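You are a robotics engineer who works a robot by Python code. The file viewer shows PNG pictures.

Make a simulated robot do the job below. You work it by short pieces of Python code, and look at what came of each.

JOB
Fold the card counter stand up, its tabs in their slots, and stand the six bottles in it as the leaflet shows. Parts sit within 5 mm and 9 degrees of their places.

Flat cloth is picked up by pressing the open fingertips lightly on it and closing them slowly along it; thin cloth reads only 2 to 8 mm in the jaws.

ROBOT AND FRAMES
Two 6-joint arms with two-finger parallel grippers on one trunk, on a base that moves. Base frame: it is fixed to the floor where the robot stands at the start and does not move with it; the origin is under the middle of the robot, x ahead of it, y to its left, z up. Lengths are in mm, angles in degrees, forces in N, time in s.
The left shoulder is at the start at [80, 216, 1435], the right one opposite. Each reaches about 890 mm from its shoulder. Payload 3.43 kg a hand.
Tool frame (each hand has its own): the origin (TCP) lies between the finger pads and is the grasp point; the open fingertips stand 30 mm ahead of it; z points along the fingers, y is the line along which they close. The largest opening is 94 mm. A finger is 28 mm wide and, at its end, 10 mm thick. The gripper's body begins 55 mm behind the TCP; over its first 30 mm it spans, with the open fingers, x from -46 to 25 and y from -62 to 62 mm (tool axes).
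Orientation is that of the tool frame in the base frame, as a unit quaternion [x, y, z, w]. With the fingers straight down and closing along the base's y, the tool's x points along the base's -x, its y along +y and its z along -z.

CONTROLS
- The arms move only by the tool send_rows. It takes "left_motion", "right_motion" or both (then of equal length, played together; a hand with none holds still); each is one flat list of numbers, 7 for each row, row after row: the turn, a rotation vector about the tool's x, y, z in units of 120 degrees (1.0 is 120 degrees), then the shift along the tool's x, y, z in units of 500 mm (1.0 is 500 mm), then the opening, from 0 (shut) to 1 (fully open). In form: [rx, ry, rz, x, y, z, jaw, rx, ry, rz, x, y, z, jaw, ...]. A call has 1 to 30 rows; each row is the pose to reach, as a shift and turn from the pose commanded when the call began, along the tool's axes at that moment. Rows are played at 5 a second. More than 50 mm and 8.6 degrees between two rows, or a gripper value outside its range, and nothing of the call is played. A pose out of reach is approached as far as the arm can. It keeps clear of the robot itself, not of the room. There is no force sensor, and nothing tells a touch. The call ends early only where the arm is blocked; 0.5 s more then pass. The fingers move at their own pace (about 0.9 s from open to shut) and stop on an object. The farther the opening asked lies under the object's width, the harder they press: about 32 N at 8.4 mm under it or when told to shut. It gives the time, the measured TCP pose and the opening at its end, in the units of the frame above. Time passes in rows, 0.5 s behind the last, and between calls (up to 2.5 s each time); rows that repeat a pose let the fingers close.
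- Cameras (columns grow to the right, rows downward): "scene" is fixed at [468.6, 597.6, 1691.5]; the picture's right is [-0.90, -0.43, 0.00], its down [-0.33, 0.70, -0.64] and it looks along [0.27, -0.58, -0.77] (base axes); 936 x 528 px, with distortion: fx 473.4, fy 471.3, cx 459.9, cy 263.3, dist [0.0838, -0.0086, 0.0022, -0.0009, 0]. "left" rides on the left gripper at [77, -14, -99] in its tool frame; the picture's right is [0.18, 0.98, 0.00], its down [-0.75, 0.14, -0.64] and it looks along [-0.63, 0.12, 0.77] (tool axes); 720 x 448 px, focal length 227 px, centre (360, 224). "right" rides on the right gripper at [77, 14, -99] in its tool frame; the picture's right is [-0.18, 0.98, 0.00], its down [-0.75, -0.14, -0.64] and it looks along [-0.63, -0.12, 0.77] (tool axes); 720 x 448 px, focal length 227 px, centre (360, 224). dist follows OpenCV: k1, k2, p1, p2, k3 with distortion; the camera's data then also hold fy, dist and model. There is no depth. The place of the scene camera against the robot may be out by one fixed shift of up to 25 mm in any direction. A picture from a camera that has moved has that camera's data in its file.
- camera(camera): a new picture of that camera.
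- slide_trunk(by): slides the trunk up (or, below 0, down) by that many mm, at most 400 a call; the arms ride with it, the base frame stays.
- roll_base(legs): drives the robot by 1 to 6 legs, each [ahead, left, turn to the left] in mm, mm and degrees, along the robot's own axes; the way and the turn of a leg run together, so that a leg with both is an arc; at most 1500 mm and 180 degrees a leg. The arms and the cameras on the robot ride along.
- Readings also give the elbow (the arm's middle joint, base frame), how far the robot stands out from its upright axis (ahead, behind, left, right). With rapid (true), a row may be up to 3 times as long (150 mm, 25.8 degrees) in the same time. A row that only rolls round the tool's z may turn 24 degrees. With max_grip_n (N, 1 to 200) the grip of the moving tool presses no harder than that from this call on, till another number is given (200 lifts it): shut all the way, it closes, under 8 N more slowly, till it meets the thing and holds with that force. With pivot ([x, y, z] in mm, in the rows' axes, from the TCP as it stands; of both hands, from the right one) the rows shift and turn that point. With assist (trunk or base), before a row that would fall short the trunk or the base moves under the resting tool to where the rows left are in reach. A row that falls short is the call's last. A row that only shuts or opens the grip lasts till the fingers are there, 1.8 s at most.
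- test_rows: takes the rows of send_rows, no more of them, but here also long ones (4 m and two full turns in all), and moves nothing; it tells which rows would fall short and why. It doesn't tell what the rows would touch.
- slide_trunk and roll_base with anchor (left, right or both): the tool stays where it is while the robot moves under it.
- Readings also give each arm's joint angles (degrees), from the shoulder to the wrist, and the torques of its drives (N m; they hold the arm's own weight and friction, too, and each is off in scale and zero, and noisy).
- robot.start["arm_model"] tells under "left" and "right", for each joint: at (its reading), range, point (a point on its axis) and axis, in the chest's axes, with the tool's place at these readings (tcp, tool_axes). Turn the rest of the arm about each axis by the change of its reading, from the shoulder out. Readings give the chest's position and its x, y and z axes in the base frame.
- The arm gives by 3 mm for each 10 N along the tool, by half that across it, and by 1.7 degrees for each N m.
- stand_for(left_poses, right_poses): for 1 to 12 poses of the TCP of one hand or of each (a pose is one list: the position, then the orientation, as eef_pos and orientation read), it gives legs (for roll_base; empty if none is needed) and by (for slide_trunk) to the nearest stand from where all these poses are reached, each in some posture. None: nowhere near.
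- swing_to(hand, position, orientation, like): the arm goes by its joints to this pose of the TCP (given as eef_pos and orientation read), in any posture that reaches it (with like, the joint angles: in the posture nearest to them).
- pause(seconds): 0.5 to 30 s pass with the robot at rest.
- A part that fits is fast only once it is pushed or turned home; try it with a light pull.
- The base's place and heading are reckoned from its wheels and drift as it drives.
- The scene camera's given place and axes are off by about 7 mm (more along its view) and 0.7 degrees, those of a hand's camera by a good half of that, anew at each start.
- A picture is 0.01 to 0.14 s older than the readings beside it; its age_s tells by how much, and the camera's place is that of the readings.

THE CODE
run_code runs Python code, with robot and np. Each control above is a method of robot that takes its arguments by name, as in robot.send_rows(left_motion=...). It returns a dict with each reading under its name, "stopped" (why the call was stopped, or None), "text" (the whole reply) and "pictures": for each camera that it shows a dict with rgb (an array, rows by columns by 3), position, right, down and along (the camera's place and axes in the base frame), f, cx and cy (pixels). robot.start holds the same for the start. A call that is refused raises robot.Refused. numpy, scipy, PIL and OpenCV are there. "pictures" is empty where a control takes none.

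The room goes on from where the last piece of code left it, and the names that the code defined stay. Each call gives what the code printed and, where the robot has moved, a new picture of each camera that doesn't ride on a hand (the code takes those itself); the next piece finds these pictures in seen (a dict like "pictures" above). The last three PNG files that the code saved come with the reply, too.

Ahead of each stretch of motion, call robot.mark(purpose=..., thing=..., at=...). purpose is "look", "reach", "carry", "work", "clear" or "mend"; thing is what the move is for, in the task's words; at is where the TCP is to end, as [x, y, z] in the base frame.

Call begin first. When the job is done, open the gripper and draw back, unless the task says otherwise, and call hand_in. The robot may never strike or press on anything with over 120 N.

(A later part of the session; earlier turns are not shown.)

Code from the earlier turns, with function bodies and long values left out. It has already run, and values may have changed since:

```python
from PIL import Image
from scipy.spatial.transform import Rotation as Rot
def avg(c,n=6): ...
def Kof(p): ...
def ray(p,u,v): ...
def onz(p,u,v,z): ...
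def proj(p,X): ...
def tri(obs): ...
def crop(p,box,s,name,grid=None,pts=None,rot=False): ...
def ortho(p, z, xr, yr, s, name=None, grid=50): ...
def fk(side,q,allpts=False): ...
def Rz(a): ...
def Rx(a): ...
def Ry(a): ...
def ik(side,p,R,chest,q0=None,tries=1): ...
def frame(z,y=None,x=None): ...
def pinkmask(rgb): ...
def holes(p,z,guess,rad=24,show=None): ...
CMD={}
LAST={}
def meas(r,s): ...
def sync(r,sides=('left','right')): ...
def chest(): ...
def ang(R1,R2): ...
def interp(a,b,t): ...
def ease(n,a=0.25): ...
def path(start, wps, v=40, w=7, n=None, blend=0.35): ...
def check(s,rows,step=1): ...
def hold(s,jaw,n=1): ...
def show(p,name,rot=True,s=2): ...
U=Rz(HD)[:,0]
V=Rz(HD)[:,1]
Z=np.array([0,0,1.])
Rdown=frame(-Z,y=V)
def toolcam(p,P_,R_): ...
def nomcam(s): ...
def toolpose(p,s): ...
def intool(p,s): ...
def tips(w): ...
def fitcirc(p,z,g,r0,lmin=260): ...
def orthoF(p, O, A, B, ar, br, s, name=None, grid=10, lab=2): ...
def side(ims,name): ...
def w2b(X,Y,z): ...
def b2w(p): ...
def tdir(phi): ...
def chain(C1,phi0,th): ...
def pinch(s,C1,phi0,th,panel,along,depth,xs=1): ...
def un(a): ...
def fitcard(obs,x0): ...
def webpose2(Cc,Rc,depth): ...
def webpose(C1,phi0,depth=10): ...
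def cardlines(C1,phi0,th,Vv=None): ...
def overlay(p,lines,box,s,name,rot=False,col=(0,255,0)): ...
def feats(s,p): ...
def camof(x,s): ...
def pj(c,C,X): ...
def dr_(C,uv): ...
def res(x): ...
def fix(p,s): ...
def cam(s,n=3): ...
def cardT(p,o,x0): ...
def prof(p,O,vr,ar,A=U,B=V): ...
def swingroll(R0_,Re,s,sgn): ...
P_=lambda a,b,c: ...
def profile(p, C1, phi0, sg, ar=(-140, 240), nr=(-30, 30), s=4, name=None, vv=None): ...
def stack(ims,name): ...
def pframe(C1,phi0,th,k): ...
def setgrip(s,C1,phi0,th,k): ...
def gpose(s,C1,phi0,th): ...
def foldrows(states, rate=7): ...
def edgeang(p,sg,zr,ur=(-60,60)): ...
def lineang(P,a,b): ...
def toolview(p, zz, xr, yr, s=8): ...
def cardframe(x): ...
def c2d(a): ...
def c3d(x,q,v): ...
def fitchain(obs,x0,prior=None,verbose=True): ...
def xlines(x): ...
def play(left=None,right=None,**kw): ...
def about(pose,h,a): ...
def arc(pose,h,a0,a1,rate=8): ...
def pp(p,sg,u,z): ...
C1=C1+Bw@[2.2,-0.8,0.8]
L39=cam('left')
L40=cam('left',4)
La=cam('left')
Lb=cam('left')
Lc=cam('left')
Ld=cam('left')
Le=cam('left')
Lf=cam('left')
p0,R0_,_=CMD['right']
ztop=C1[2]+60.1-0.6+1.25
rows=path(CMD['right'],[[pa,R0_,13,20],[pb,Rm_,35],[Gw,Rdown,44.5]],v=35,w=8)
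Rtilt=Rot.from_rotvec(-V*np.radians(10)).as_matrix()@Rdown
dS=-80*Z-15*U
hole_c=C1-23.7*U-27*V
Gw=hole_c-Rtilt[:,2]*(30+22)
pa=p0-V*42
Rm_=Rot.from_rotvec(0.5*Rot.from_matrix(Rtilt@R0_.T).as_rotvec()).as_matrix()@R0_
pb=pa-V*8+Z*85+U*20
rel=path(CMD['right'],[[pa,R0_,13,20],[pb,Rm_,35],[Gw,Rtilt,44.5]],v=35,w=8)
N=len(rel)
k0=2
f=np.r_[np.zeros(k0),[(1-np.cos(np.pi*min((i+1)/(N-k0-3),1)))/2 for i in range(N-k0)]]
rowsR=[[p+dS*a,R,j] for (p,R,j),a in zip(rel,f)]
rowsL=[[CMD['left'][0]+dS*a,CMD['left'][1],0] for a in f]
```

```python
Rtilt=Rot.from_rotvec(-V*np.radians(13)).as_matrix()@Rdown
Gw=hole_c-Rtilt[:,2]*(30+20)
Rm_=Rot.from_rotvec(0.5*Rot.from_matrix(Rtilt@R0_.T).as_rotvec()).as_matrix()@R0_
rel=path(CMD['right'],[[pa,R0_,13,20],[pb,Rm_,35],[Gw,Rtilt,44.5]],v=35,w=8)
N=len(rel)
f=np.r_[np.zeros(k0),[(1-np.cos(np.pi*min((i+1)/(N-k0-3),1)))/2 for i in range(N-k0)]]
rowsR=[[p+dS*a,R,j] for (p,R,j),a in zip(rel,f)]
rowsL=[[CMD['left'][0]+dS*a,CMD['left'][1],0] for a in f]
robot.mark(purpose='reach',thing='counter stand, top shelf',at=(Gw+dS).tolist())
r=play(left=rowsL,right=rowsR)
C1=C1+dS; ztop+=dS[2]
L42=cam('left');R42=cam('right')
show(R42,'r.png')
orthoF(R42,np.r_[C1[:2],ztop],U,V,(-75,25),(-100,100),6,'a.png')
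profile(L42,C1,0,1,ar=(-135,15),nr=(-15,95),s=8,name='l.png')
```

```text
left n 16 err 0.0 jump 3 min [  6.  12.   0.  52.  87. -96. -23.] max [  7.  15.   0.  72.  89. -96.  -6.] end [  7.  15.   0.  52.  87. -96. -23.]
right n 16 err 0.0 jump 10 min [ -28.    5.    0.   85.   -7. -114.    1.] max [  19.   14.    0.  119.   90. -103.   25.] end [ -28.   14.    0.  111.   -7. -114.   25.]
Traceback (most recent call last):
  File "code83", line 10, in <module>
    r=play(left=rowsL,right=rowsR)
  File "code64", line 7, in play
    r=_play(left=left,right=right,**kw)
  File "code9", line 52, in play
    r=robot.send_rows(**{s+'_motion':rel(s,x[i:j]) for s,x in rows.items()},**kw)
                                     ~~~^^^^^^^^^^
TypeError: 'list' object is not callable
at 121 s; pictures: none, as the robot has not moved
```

```python
def rel(s,rows):
    p0,R0,_=CMD[s]; out=[]
    for p,R,j in rows:
        out+=list(np.degrees(Rot.from_matrix(R0.T@R).as_rotvec())/120)+list(R0.T@(p-p0)/500)+[float(np.clip(j/94,0,1))]
    return [float(x) for x in out]
robot.mark(purpose='reach',thing='counter stand, top shelf',at=(Gw+dS).tolist())
r=play(left=rowsL,right=rowsR)
C1=C1+dS; ztop+=dS[2]
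L42=cam('left');R42=cam('right')
show(R42,'r.png')
orthoF(R42,np.r_[C1[:2],ztop],U,V,(-75,25),(-100,100),6,'a.png')
profile(L42,C1,0,1,ar=(-135,15),nr=(-15,95),s=8,name='l.png')
```

```text
left n 16 err 0.0 jump 3 min [  6.  12.   0.  52.  87. -96. -23.] max [  7.  15.   0.  72.  89. -96.  -6.] end [  7.  15.   0.  52.  87. -96. -23.]
right n 16 err 0.0 jump 10 min [ -28.    5.    0.   85.   -7. -114.    1.] max [  19.   14.    0.  119.   90. -103.   25.] end [ -28.   14.    0.  111.   -7. -114.   25.]
left t 124.5 [820.   28.8 936.2] dp [-0.89  0.75 -1.58] dr [ 0.3  -0.21 -0.21] jaw 6.6 q [6.5, 15.2, 0.0, 52.0, 87.0, -96.0, -23.0] tau [-0.42, 12.74, -0.14, 6.34, 1.23, -0.56, 0.09]
right t 124.5 [ 795.5  -51.4 1047.8] dp [0.56 1.19 0.56] dr [-0.39 -0.18  0.02] jaw 44.6 q [-27.8, 14.5, 0.0, 111.0, -7.0, -113.7, 24.4] tau [0.49, 13.2, -0.98, 7.12, -0.01, 0.37, 0.0]
at 125 s; pictures: scene, r.png, a.png, l.png
```

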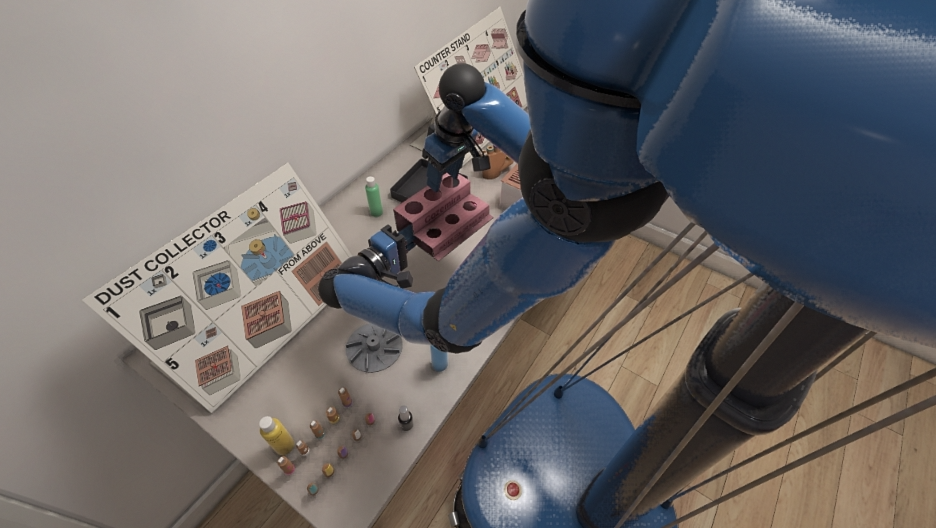

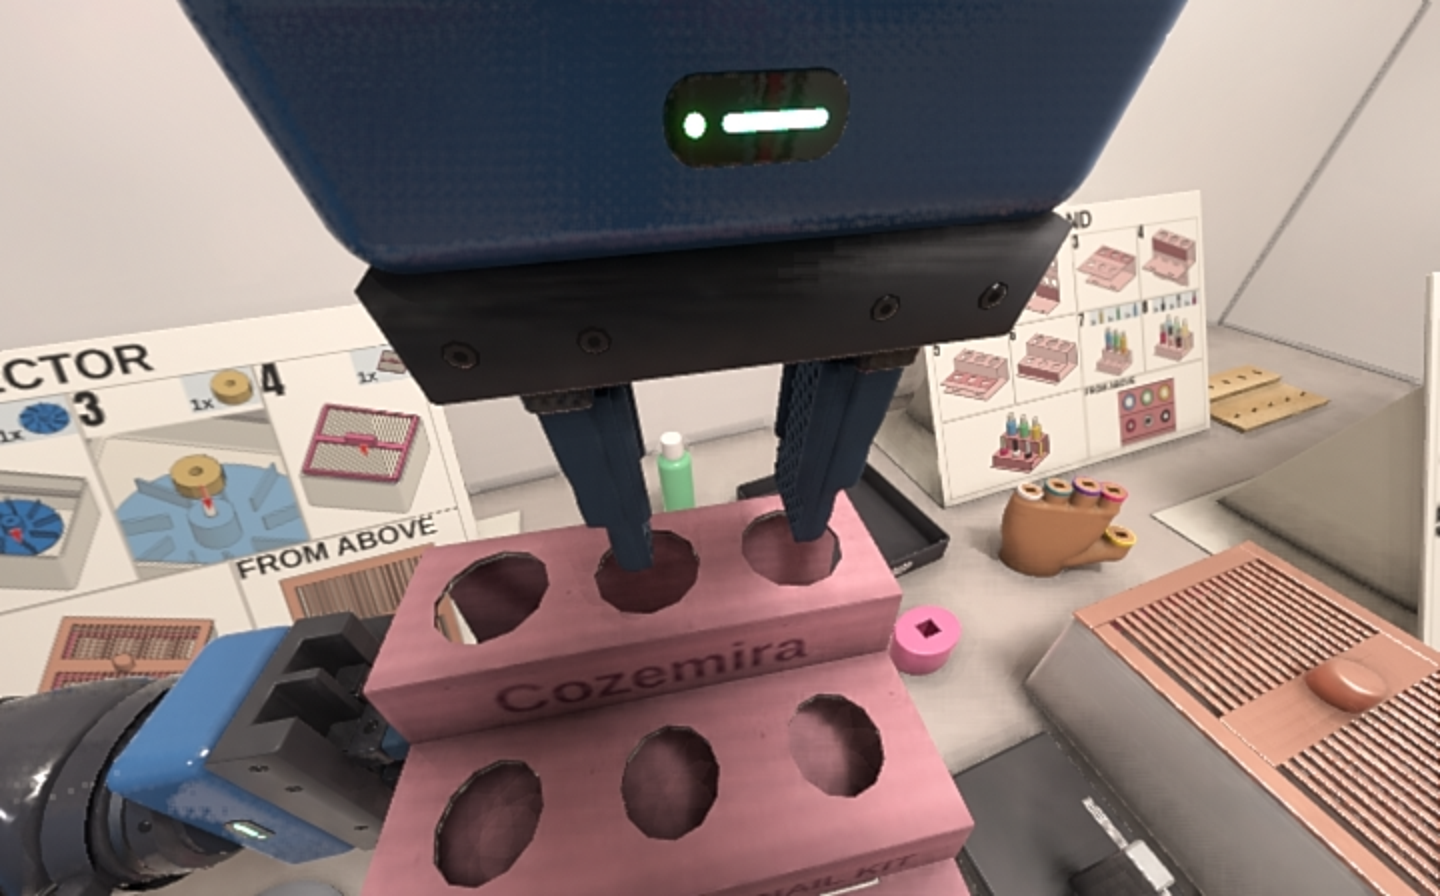

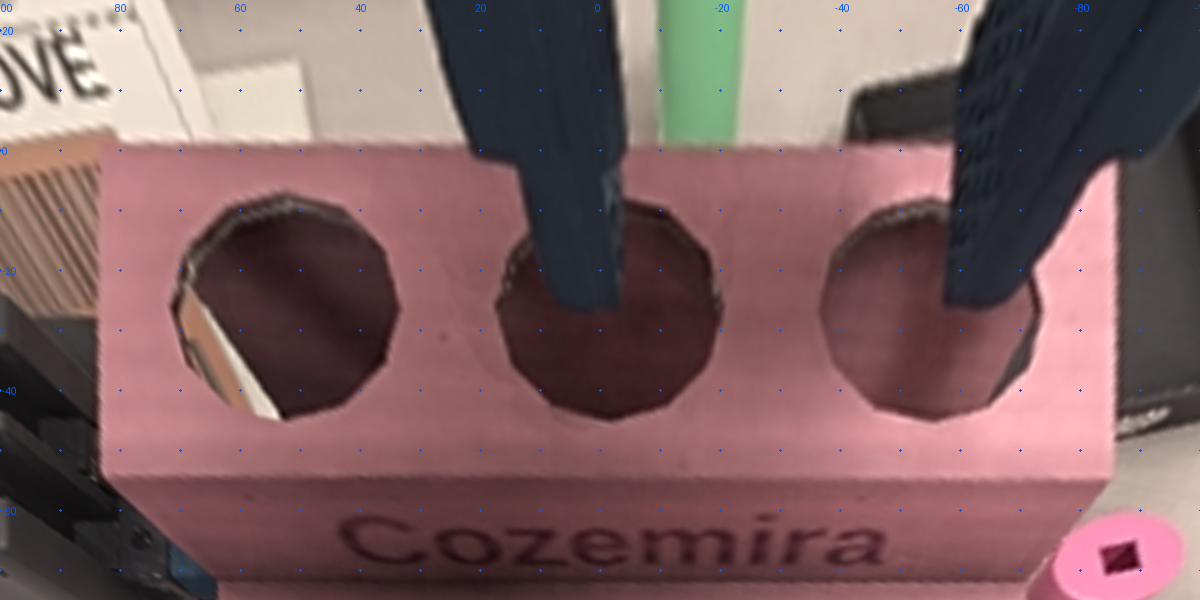

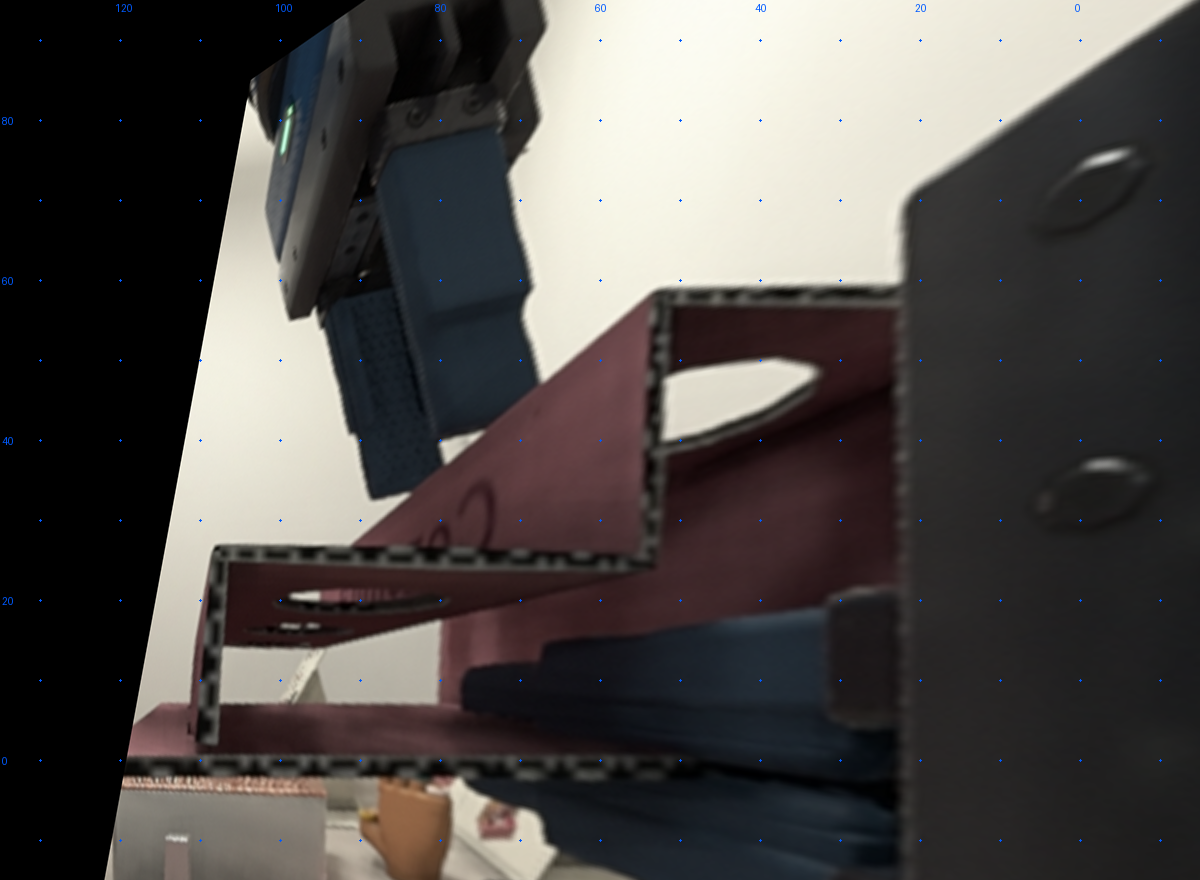

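```python
hc=C1-25.3*U-28.6*V; hc[2]=ztop-1.4
tgt=hc-Rtilt[:,2]*(30-13)
off=CMD['right'][0]-0.5*(R42['tcp']+meas(LAST,'right')[0]); print(off,R42['tcp'])
mid=hc-Rtilt[:,2]*(30+8)+off
robot.mark(purpose='reach',thing='counter stand, top shelf',at=tgt.tolist())
r=play(right=path(CMD['right'],[[mid,Rtilt,44.5],[tgt+off,Rtilt,44.5]],v=12))
R43=cam('right'); crop(R43,(250,100,480,240),6,'a.png',rot=True)
r=play(right=hold('right',0),max_grip_n=25)
R44=cam('right');L44=cam('left'); crop(R44,(250,100,480,240),6,'b.png',rot=True)
profile(L44,C1,0,1,ar=(-135,15),nr=(-15,95),s=8,name='l.png')
```

```text
[-0.04 -0.22 -1.29] [ 794.46  -53.34 1049.27]
right n 5 err 0.0 jump 2 min [ -28.   13.    0.  107.   -7. -113.   25.] max [ -27.   14.    0.  111.   -6. -108.   25.] end [ -27.   13.    0.  107.   -6. -108.   25.]
right t 125.9 [ 801.1  -55.2 1011. ] dp [ 1.11  0.85 -1.4 ] dr [-0.26 -0.09  0.03] jaw 44.6 q [-27.2, 12.7, 0.0, 106.5, -6.5, -107.4, 24.6] tau [-0.48, 13.44, -1.0, 6.99, -0.06, 0.4, 0.12]
right t 127.2 [ 800.9  -55.8 1012.8] dp [0.91 0.25 0.4 ] dr [-0.13  0.01  0.04] jaw 28.9 q [-27.2, 12.7, 0.0, 106.6, -6.4, -107.6, 24.7] tau [0.59, 14.1, -1.08, 7.29, -0.62, 0.2, 0.04]
at 127 s; pictures: scene, a.png, b.png, l.png
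```

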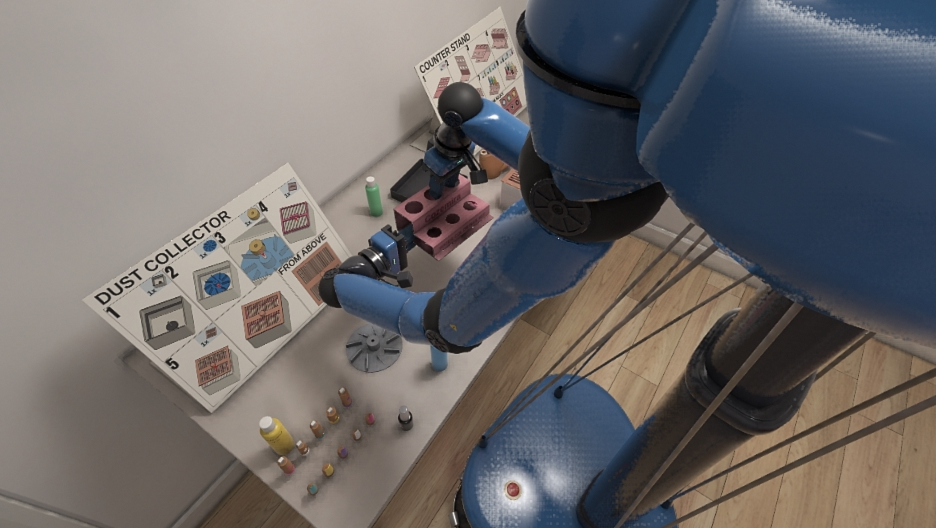

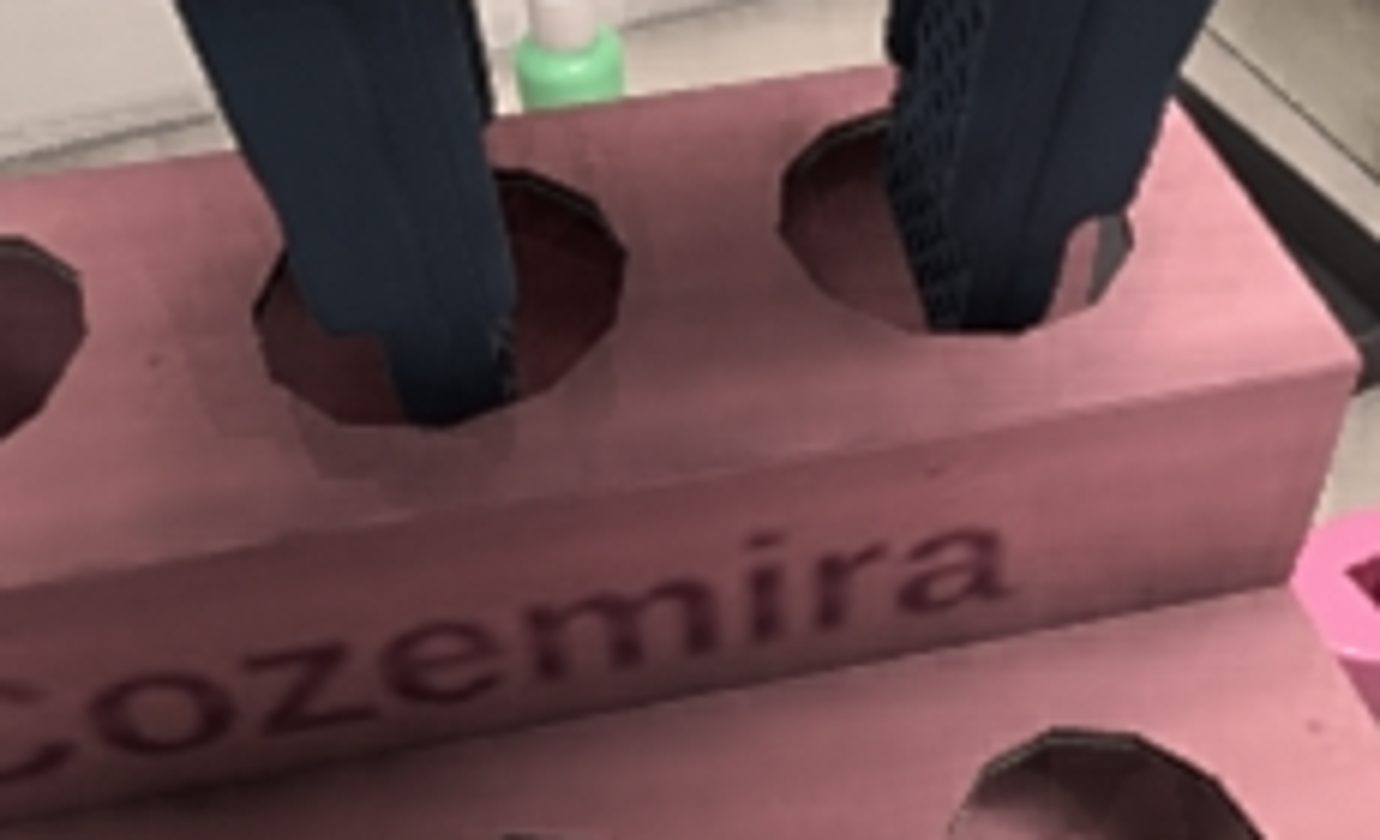

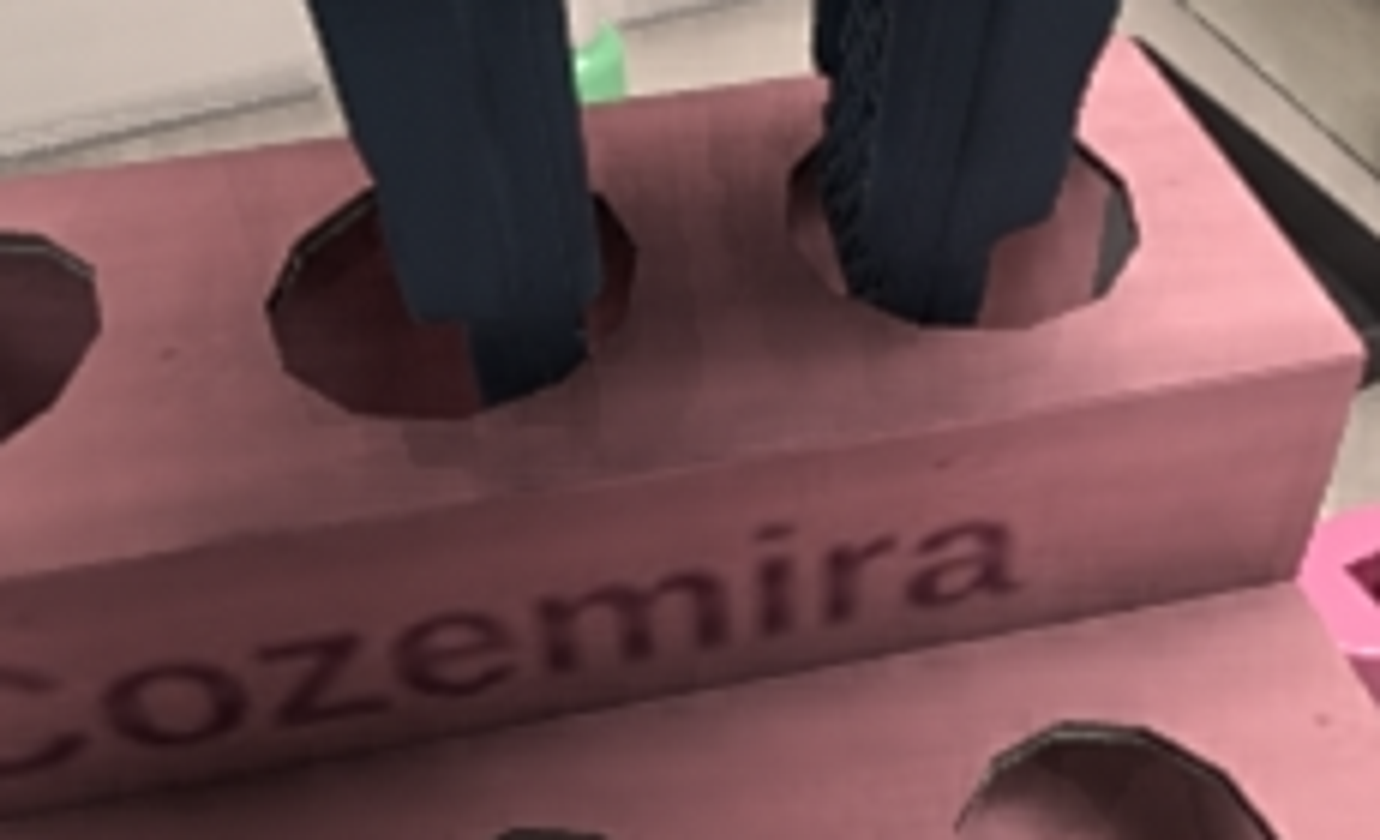

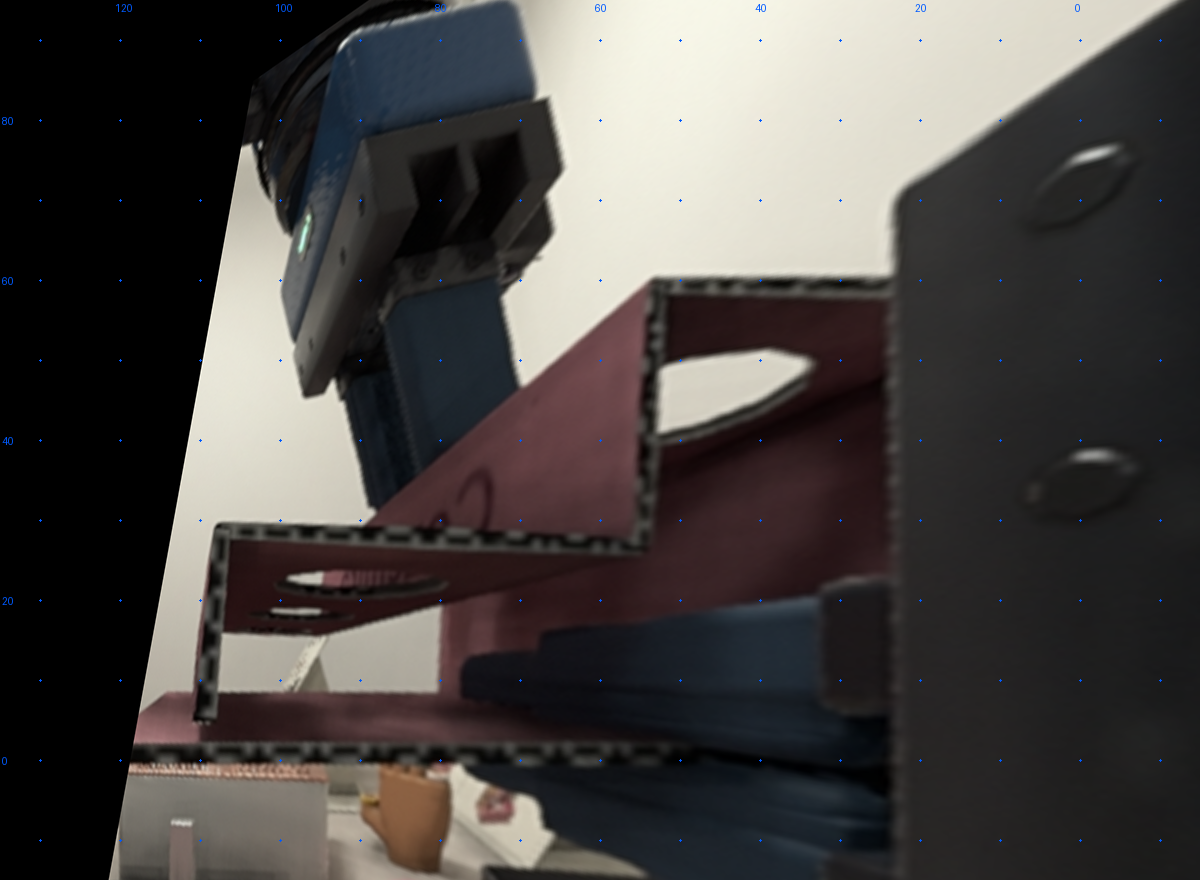

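```python
side([profile(x,c,0,1,ar=(-125,-90),nr=(-8,35),s=13) for x,c in ((Lf,C1-dS),(L42,C1),(L44,C1))],'l.png')
side([Image.fromarray(x['rgb']).crop((370,20,430,70)).resize((480,400),Image.BICUBIC).rotate(180) for x in (Lf,L42,L44)],'a.png')
print(L42['tcp'],L44['tcp'],LAST['left_joint torques'],meas(LAST,'left')[0])
show(R44,'r.png')
```

```text
[820.26  28.95 936.36] [820.55  27.55 937.89] [0.15, 12.65, -0.3, 6.18, 1.22, -0.63, 0.1] [820.9  27.1 935.8]
at 127 s; pictures: l.png, a.png, r.png
```

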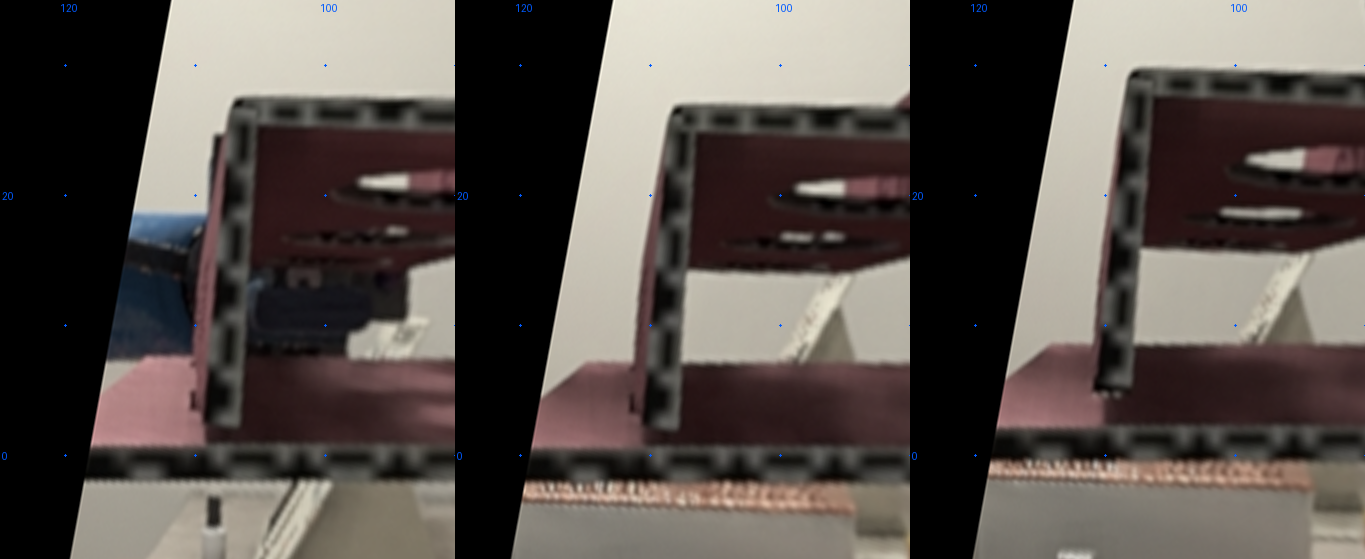

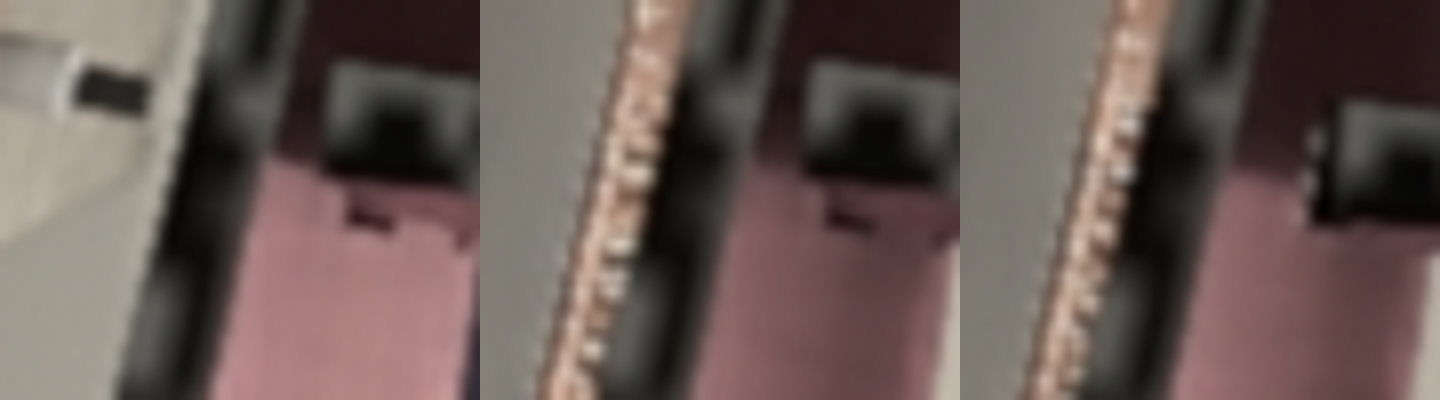

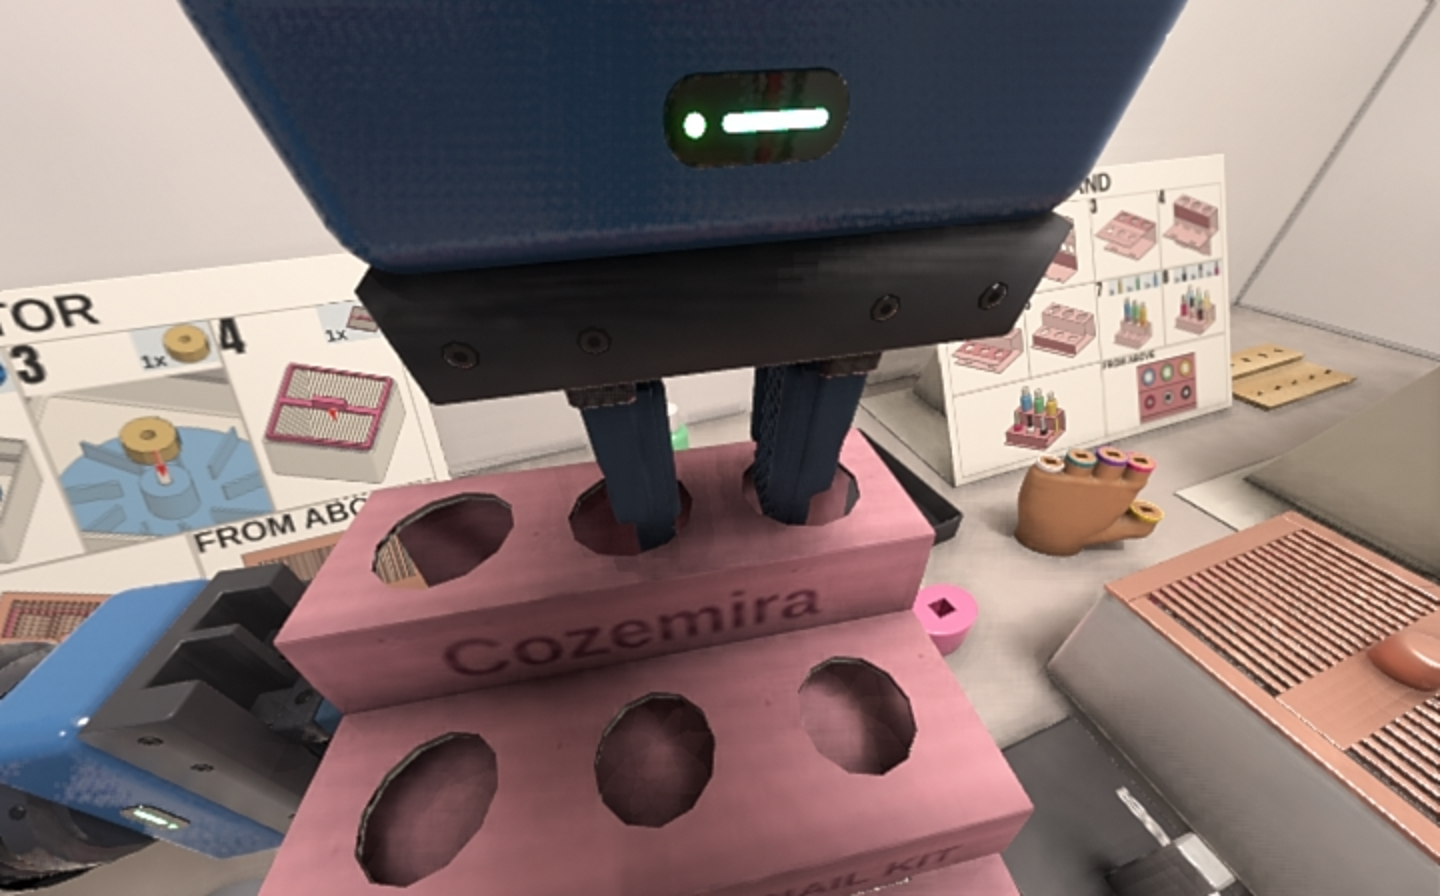

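```python
stack([Image.fromarray(x['rgb']).crop((210,0,350,30)).resize((1400,300),Image.BICUBIC).rotate(180) for x in (R42,R43,R44)],'a.png')
L44=cam('left',10)
def cc(x): 
    a=np.array(Image.fromarray(x['rgb']).crop((375,25,415,65)).resize((360,360),Image.BICUBIC).rotate(180)).astype(float)
    return Image.fromarray((255*(a/255)**0.6).astype(np.uint8))
o=Image.new('RGB',(1440,1080))
for i,x in enumerate((L39,L40,La,Lb,Lc,Ld,Le,Lf,L42,L44)): o.paste(cc(x),((i%4)*360,(i//4)*360))
o.save('b.png')
```

```text
at 127 s; pictures: a.png, b.png
```

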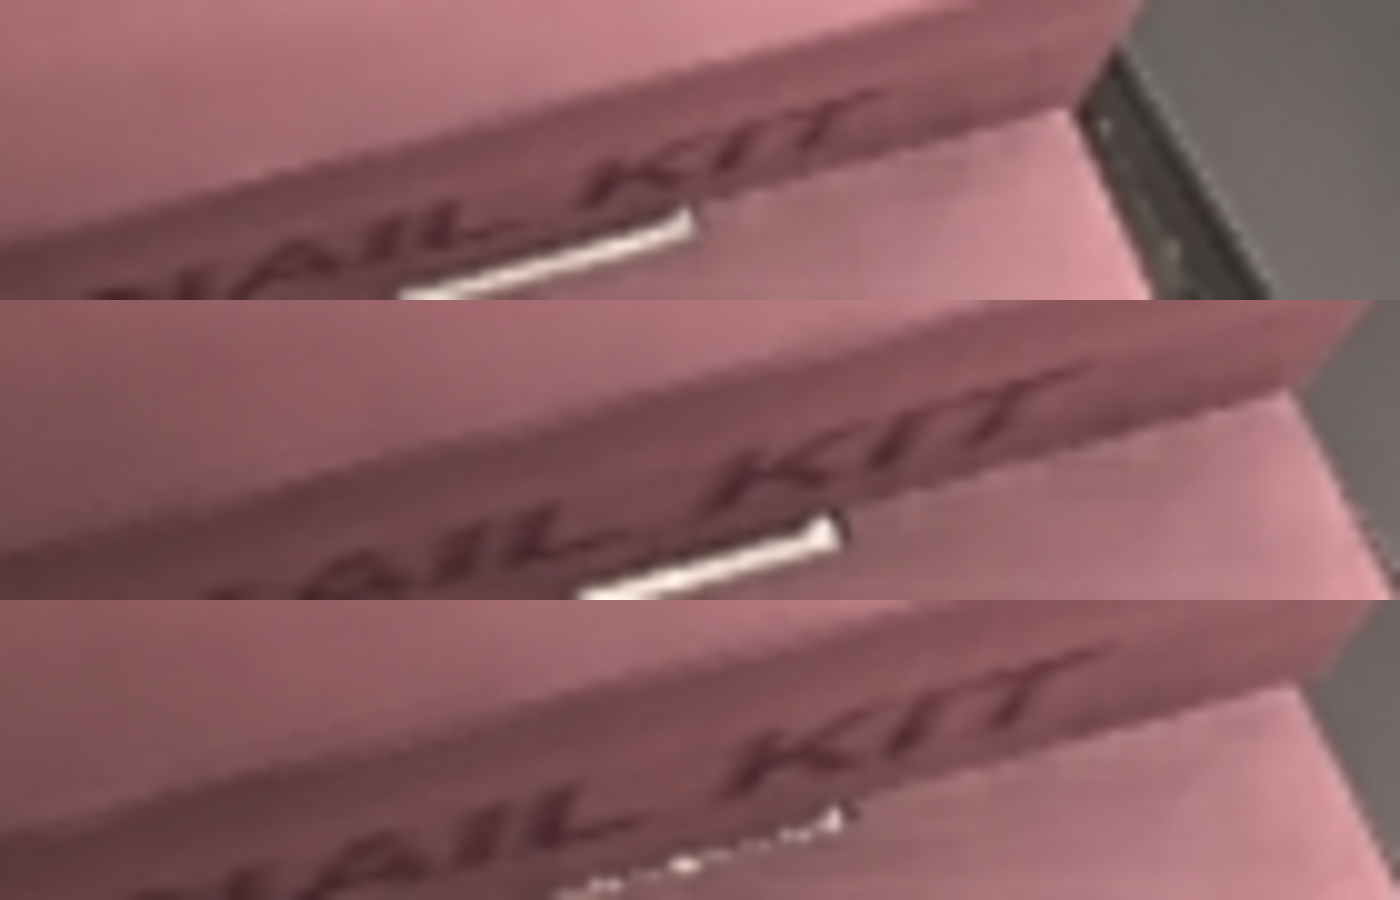

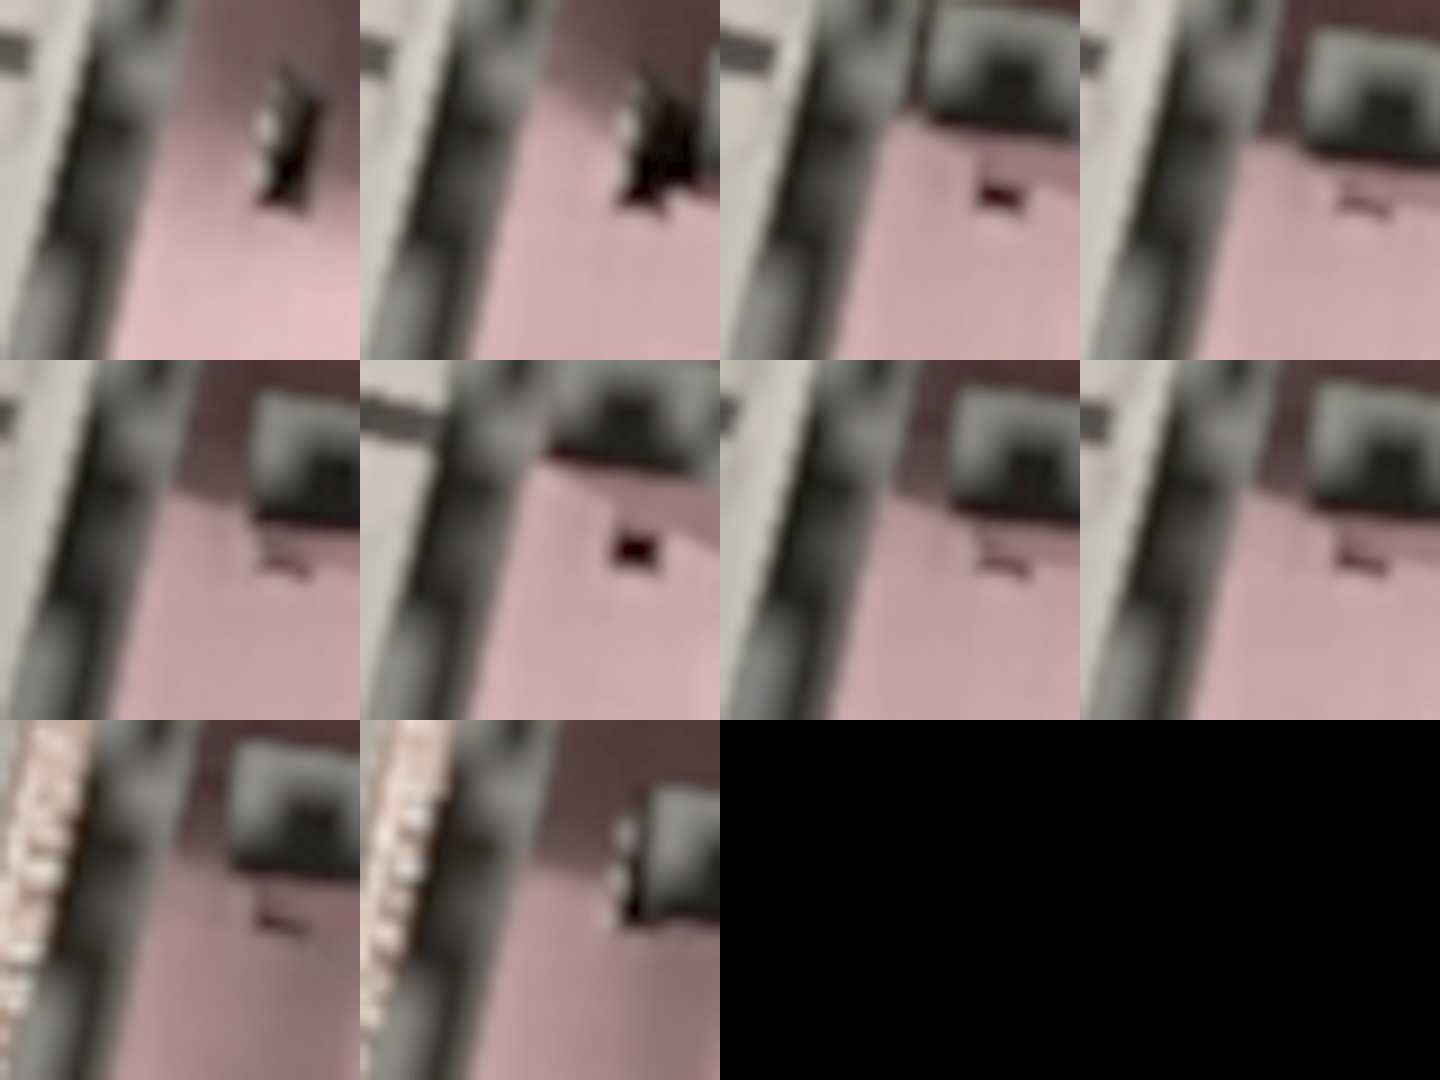

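```python
c2p=C1+60.1*tdir(87)-Z*1.0
tg=about(CMD['right'],c2p,1.3)
robot.mark(purpose='mend',thing='counter stand tabs, sink back into slots',at=tg[0].tolist())
r=play(right=[interp(CMD['right'],tg,.5),tg])
L45=cam('left',6);R45=cam('right')
side([cc(x) for x in (L39,L42,L44,L45)],'b.png')
stack([Image.fromarray(x['rgb']).crop((210,0,350,30)).resize((1400,300),Image.BICUBIC).rotate(180) for x in (R43,R44,R45)],'a.png')
profile(L45,C1,0,1,ar=(-135,15),nr=(-15,75),s=8,name='l.png')
```

```text
right n 2 err 0.0 jump 1 min [ -27.   12.    0.  107.   -7. -107.   25.] max [ -27.   12.    0.  107.   -7. -106.   25.] end [ -27.   12.    0.  107.   -7. -106.   25.]
right t 127.8 [ 801.5  -56.7 1013.1] dp [ 1.84 -0.75  1.44] dr [0.1  0.35 0.17] jaw 28.9 q [-27.3, 12.3, 0.0, 106.9, -6.7, -106.7, 24.7] tau [0.04, 13.34, -0.32, 7.43, -0.58, 0.5, 0.16]
at 128 s; pictures: scene, b.png, a.png, l.png
```

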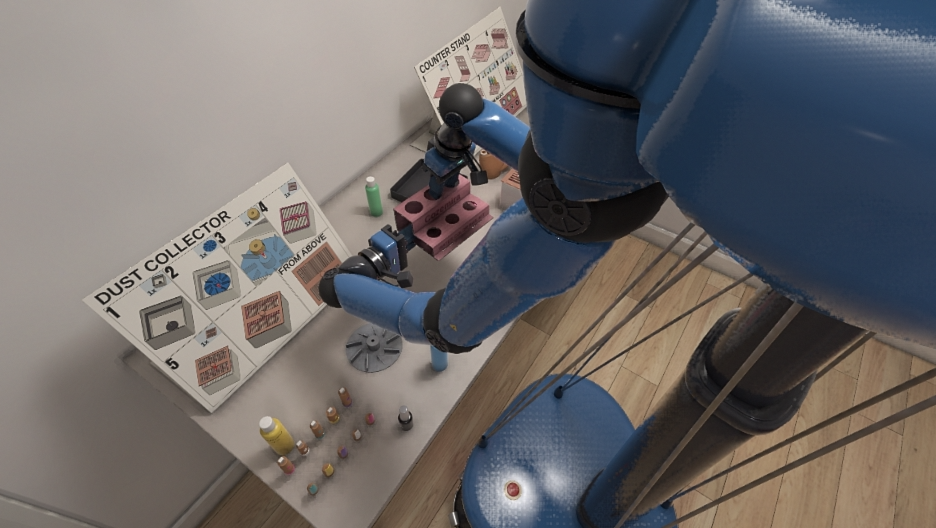

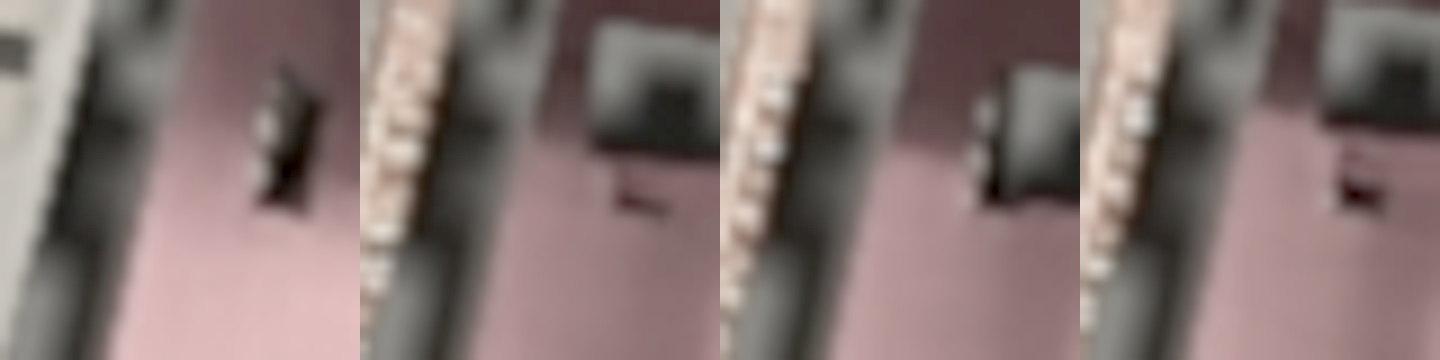

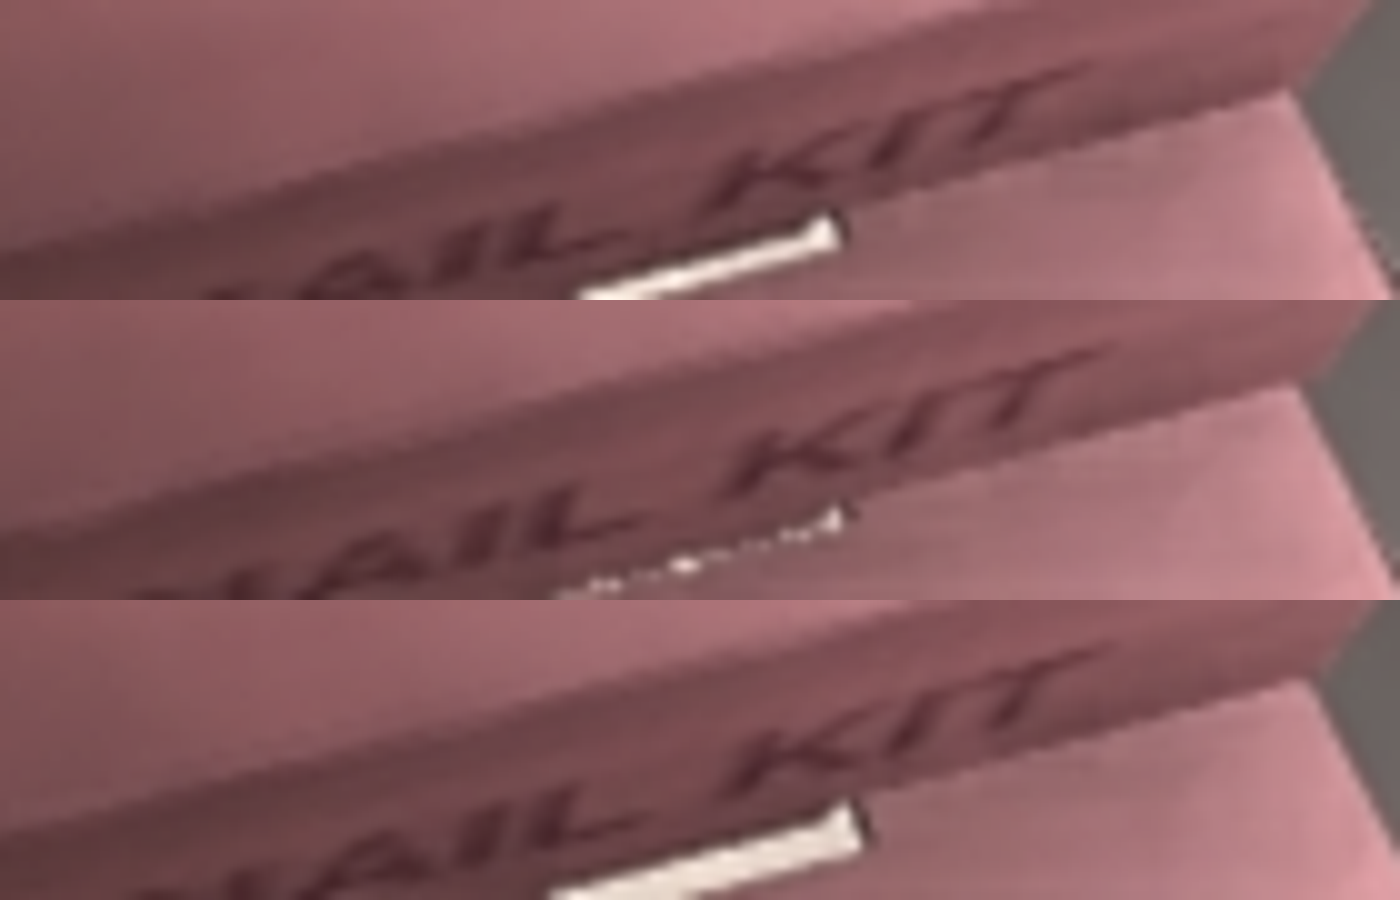

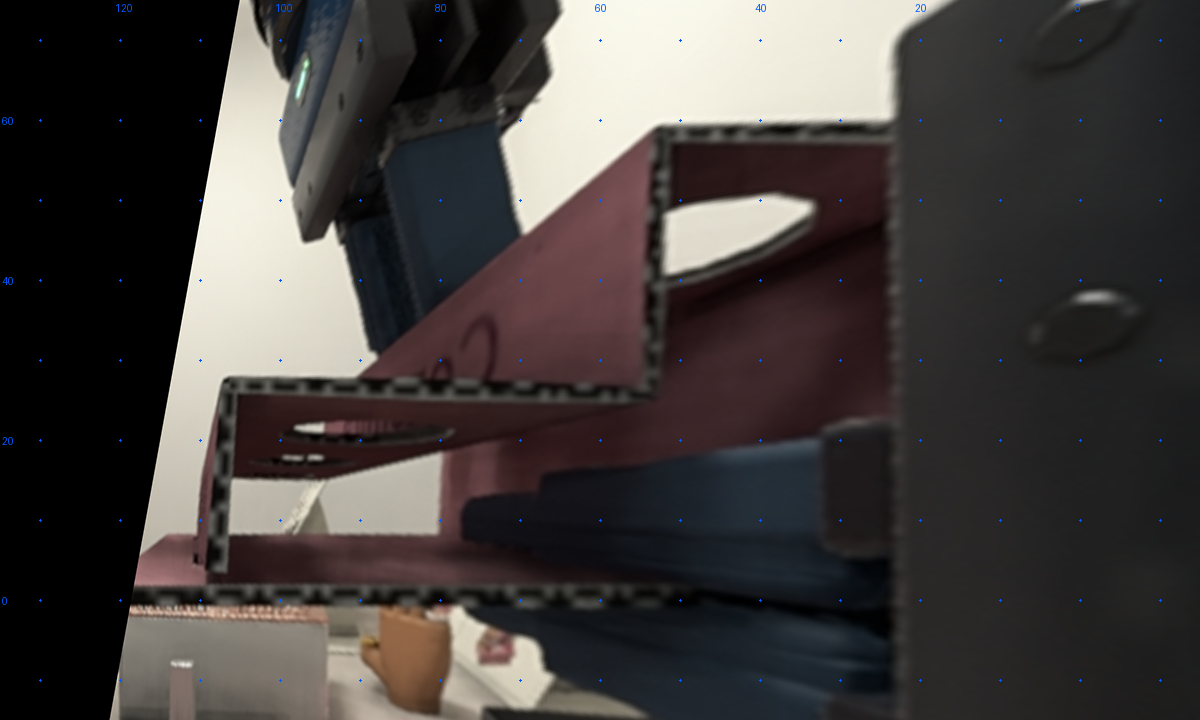

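```python
g=CMD['right'][0]-U*4.0
robot.mark(purpose='work',thing='counter stand, square up',at=g.tolist())
r=play(right=path(CMD['right'],[[g,CMD['right'][1],0]],v=3))
L46=cam('left',6);R46=cam('right')
side([cc(x) for x in (L39,L42,L45,L46)],'b.png')
stack([Image.fromarray(x['rgb']).crop((210,0,350,30)).resize((1400,300),Image.BICUBIC).rotate(180) for x in (R43,R45,R46)],'a.png')
profile(L46,C1,0,1,ar=(-135,15),nr=(-15,75),s=8,name='l.png'); print(L45['tcp'],L46['tcp'])
```

```text
right n 2 err 0.0 jump 1 min [ -28.   11.    0.  108.   -7. -107.   25.] max [ -28.   12.    0.  108.   -7. -106.   25.] end [ -28.   11.    0.  108.   -7. -107.   25.]
right t 128.5 [ 797.5  -54.2 1012.2] dp [1.66 0.57 0.54] dr [-0.18 -0.2  -0.09] jaw 28.9 q [-27.7, 11.5, 0.0, 107.8, -7.2, -106.3, 25.3] tau [-0.28, 11.28, -0.91, 7.04, -0.15, -0.19, 0.08]
[820.67  27.6  937.62] [818.52  29.79 936.85]
at 128 s; pictures: scene, b.png, a.png, l.png
```

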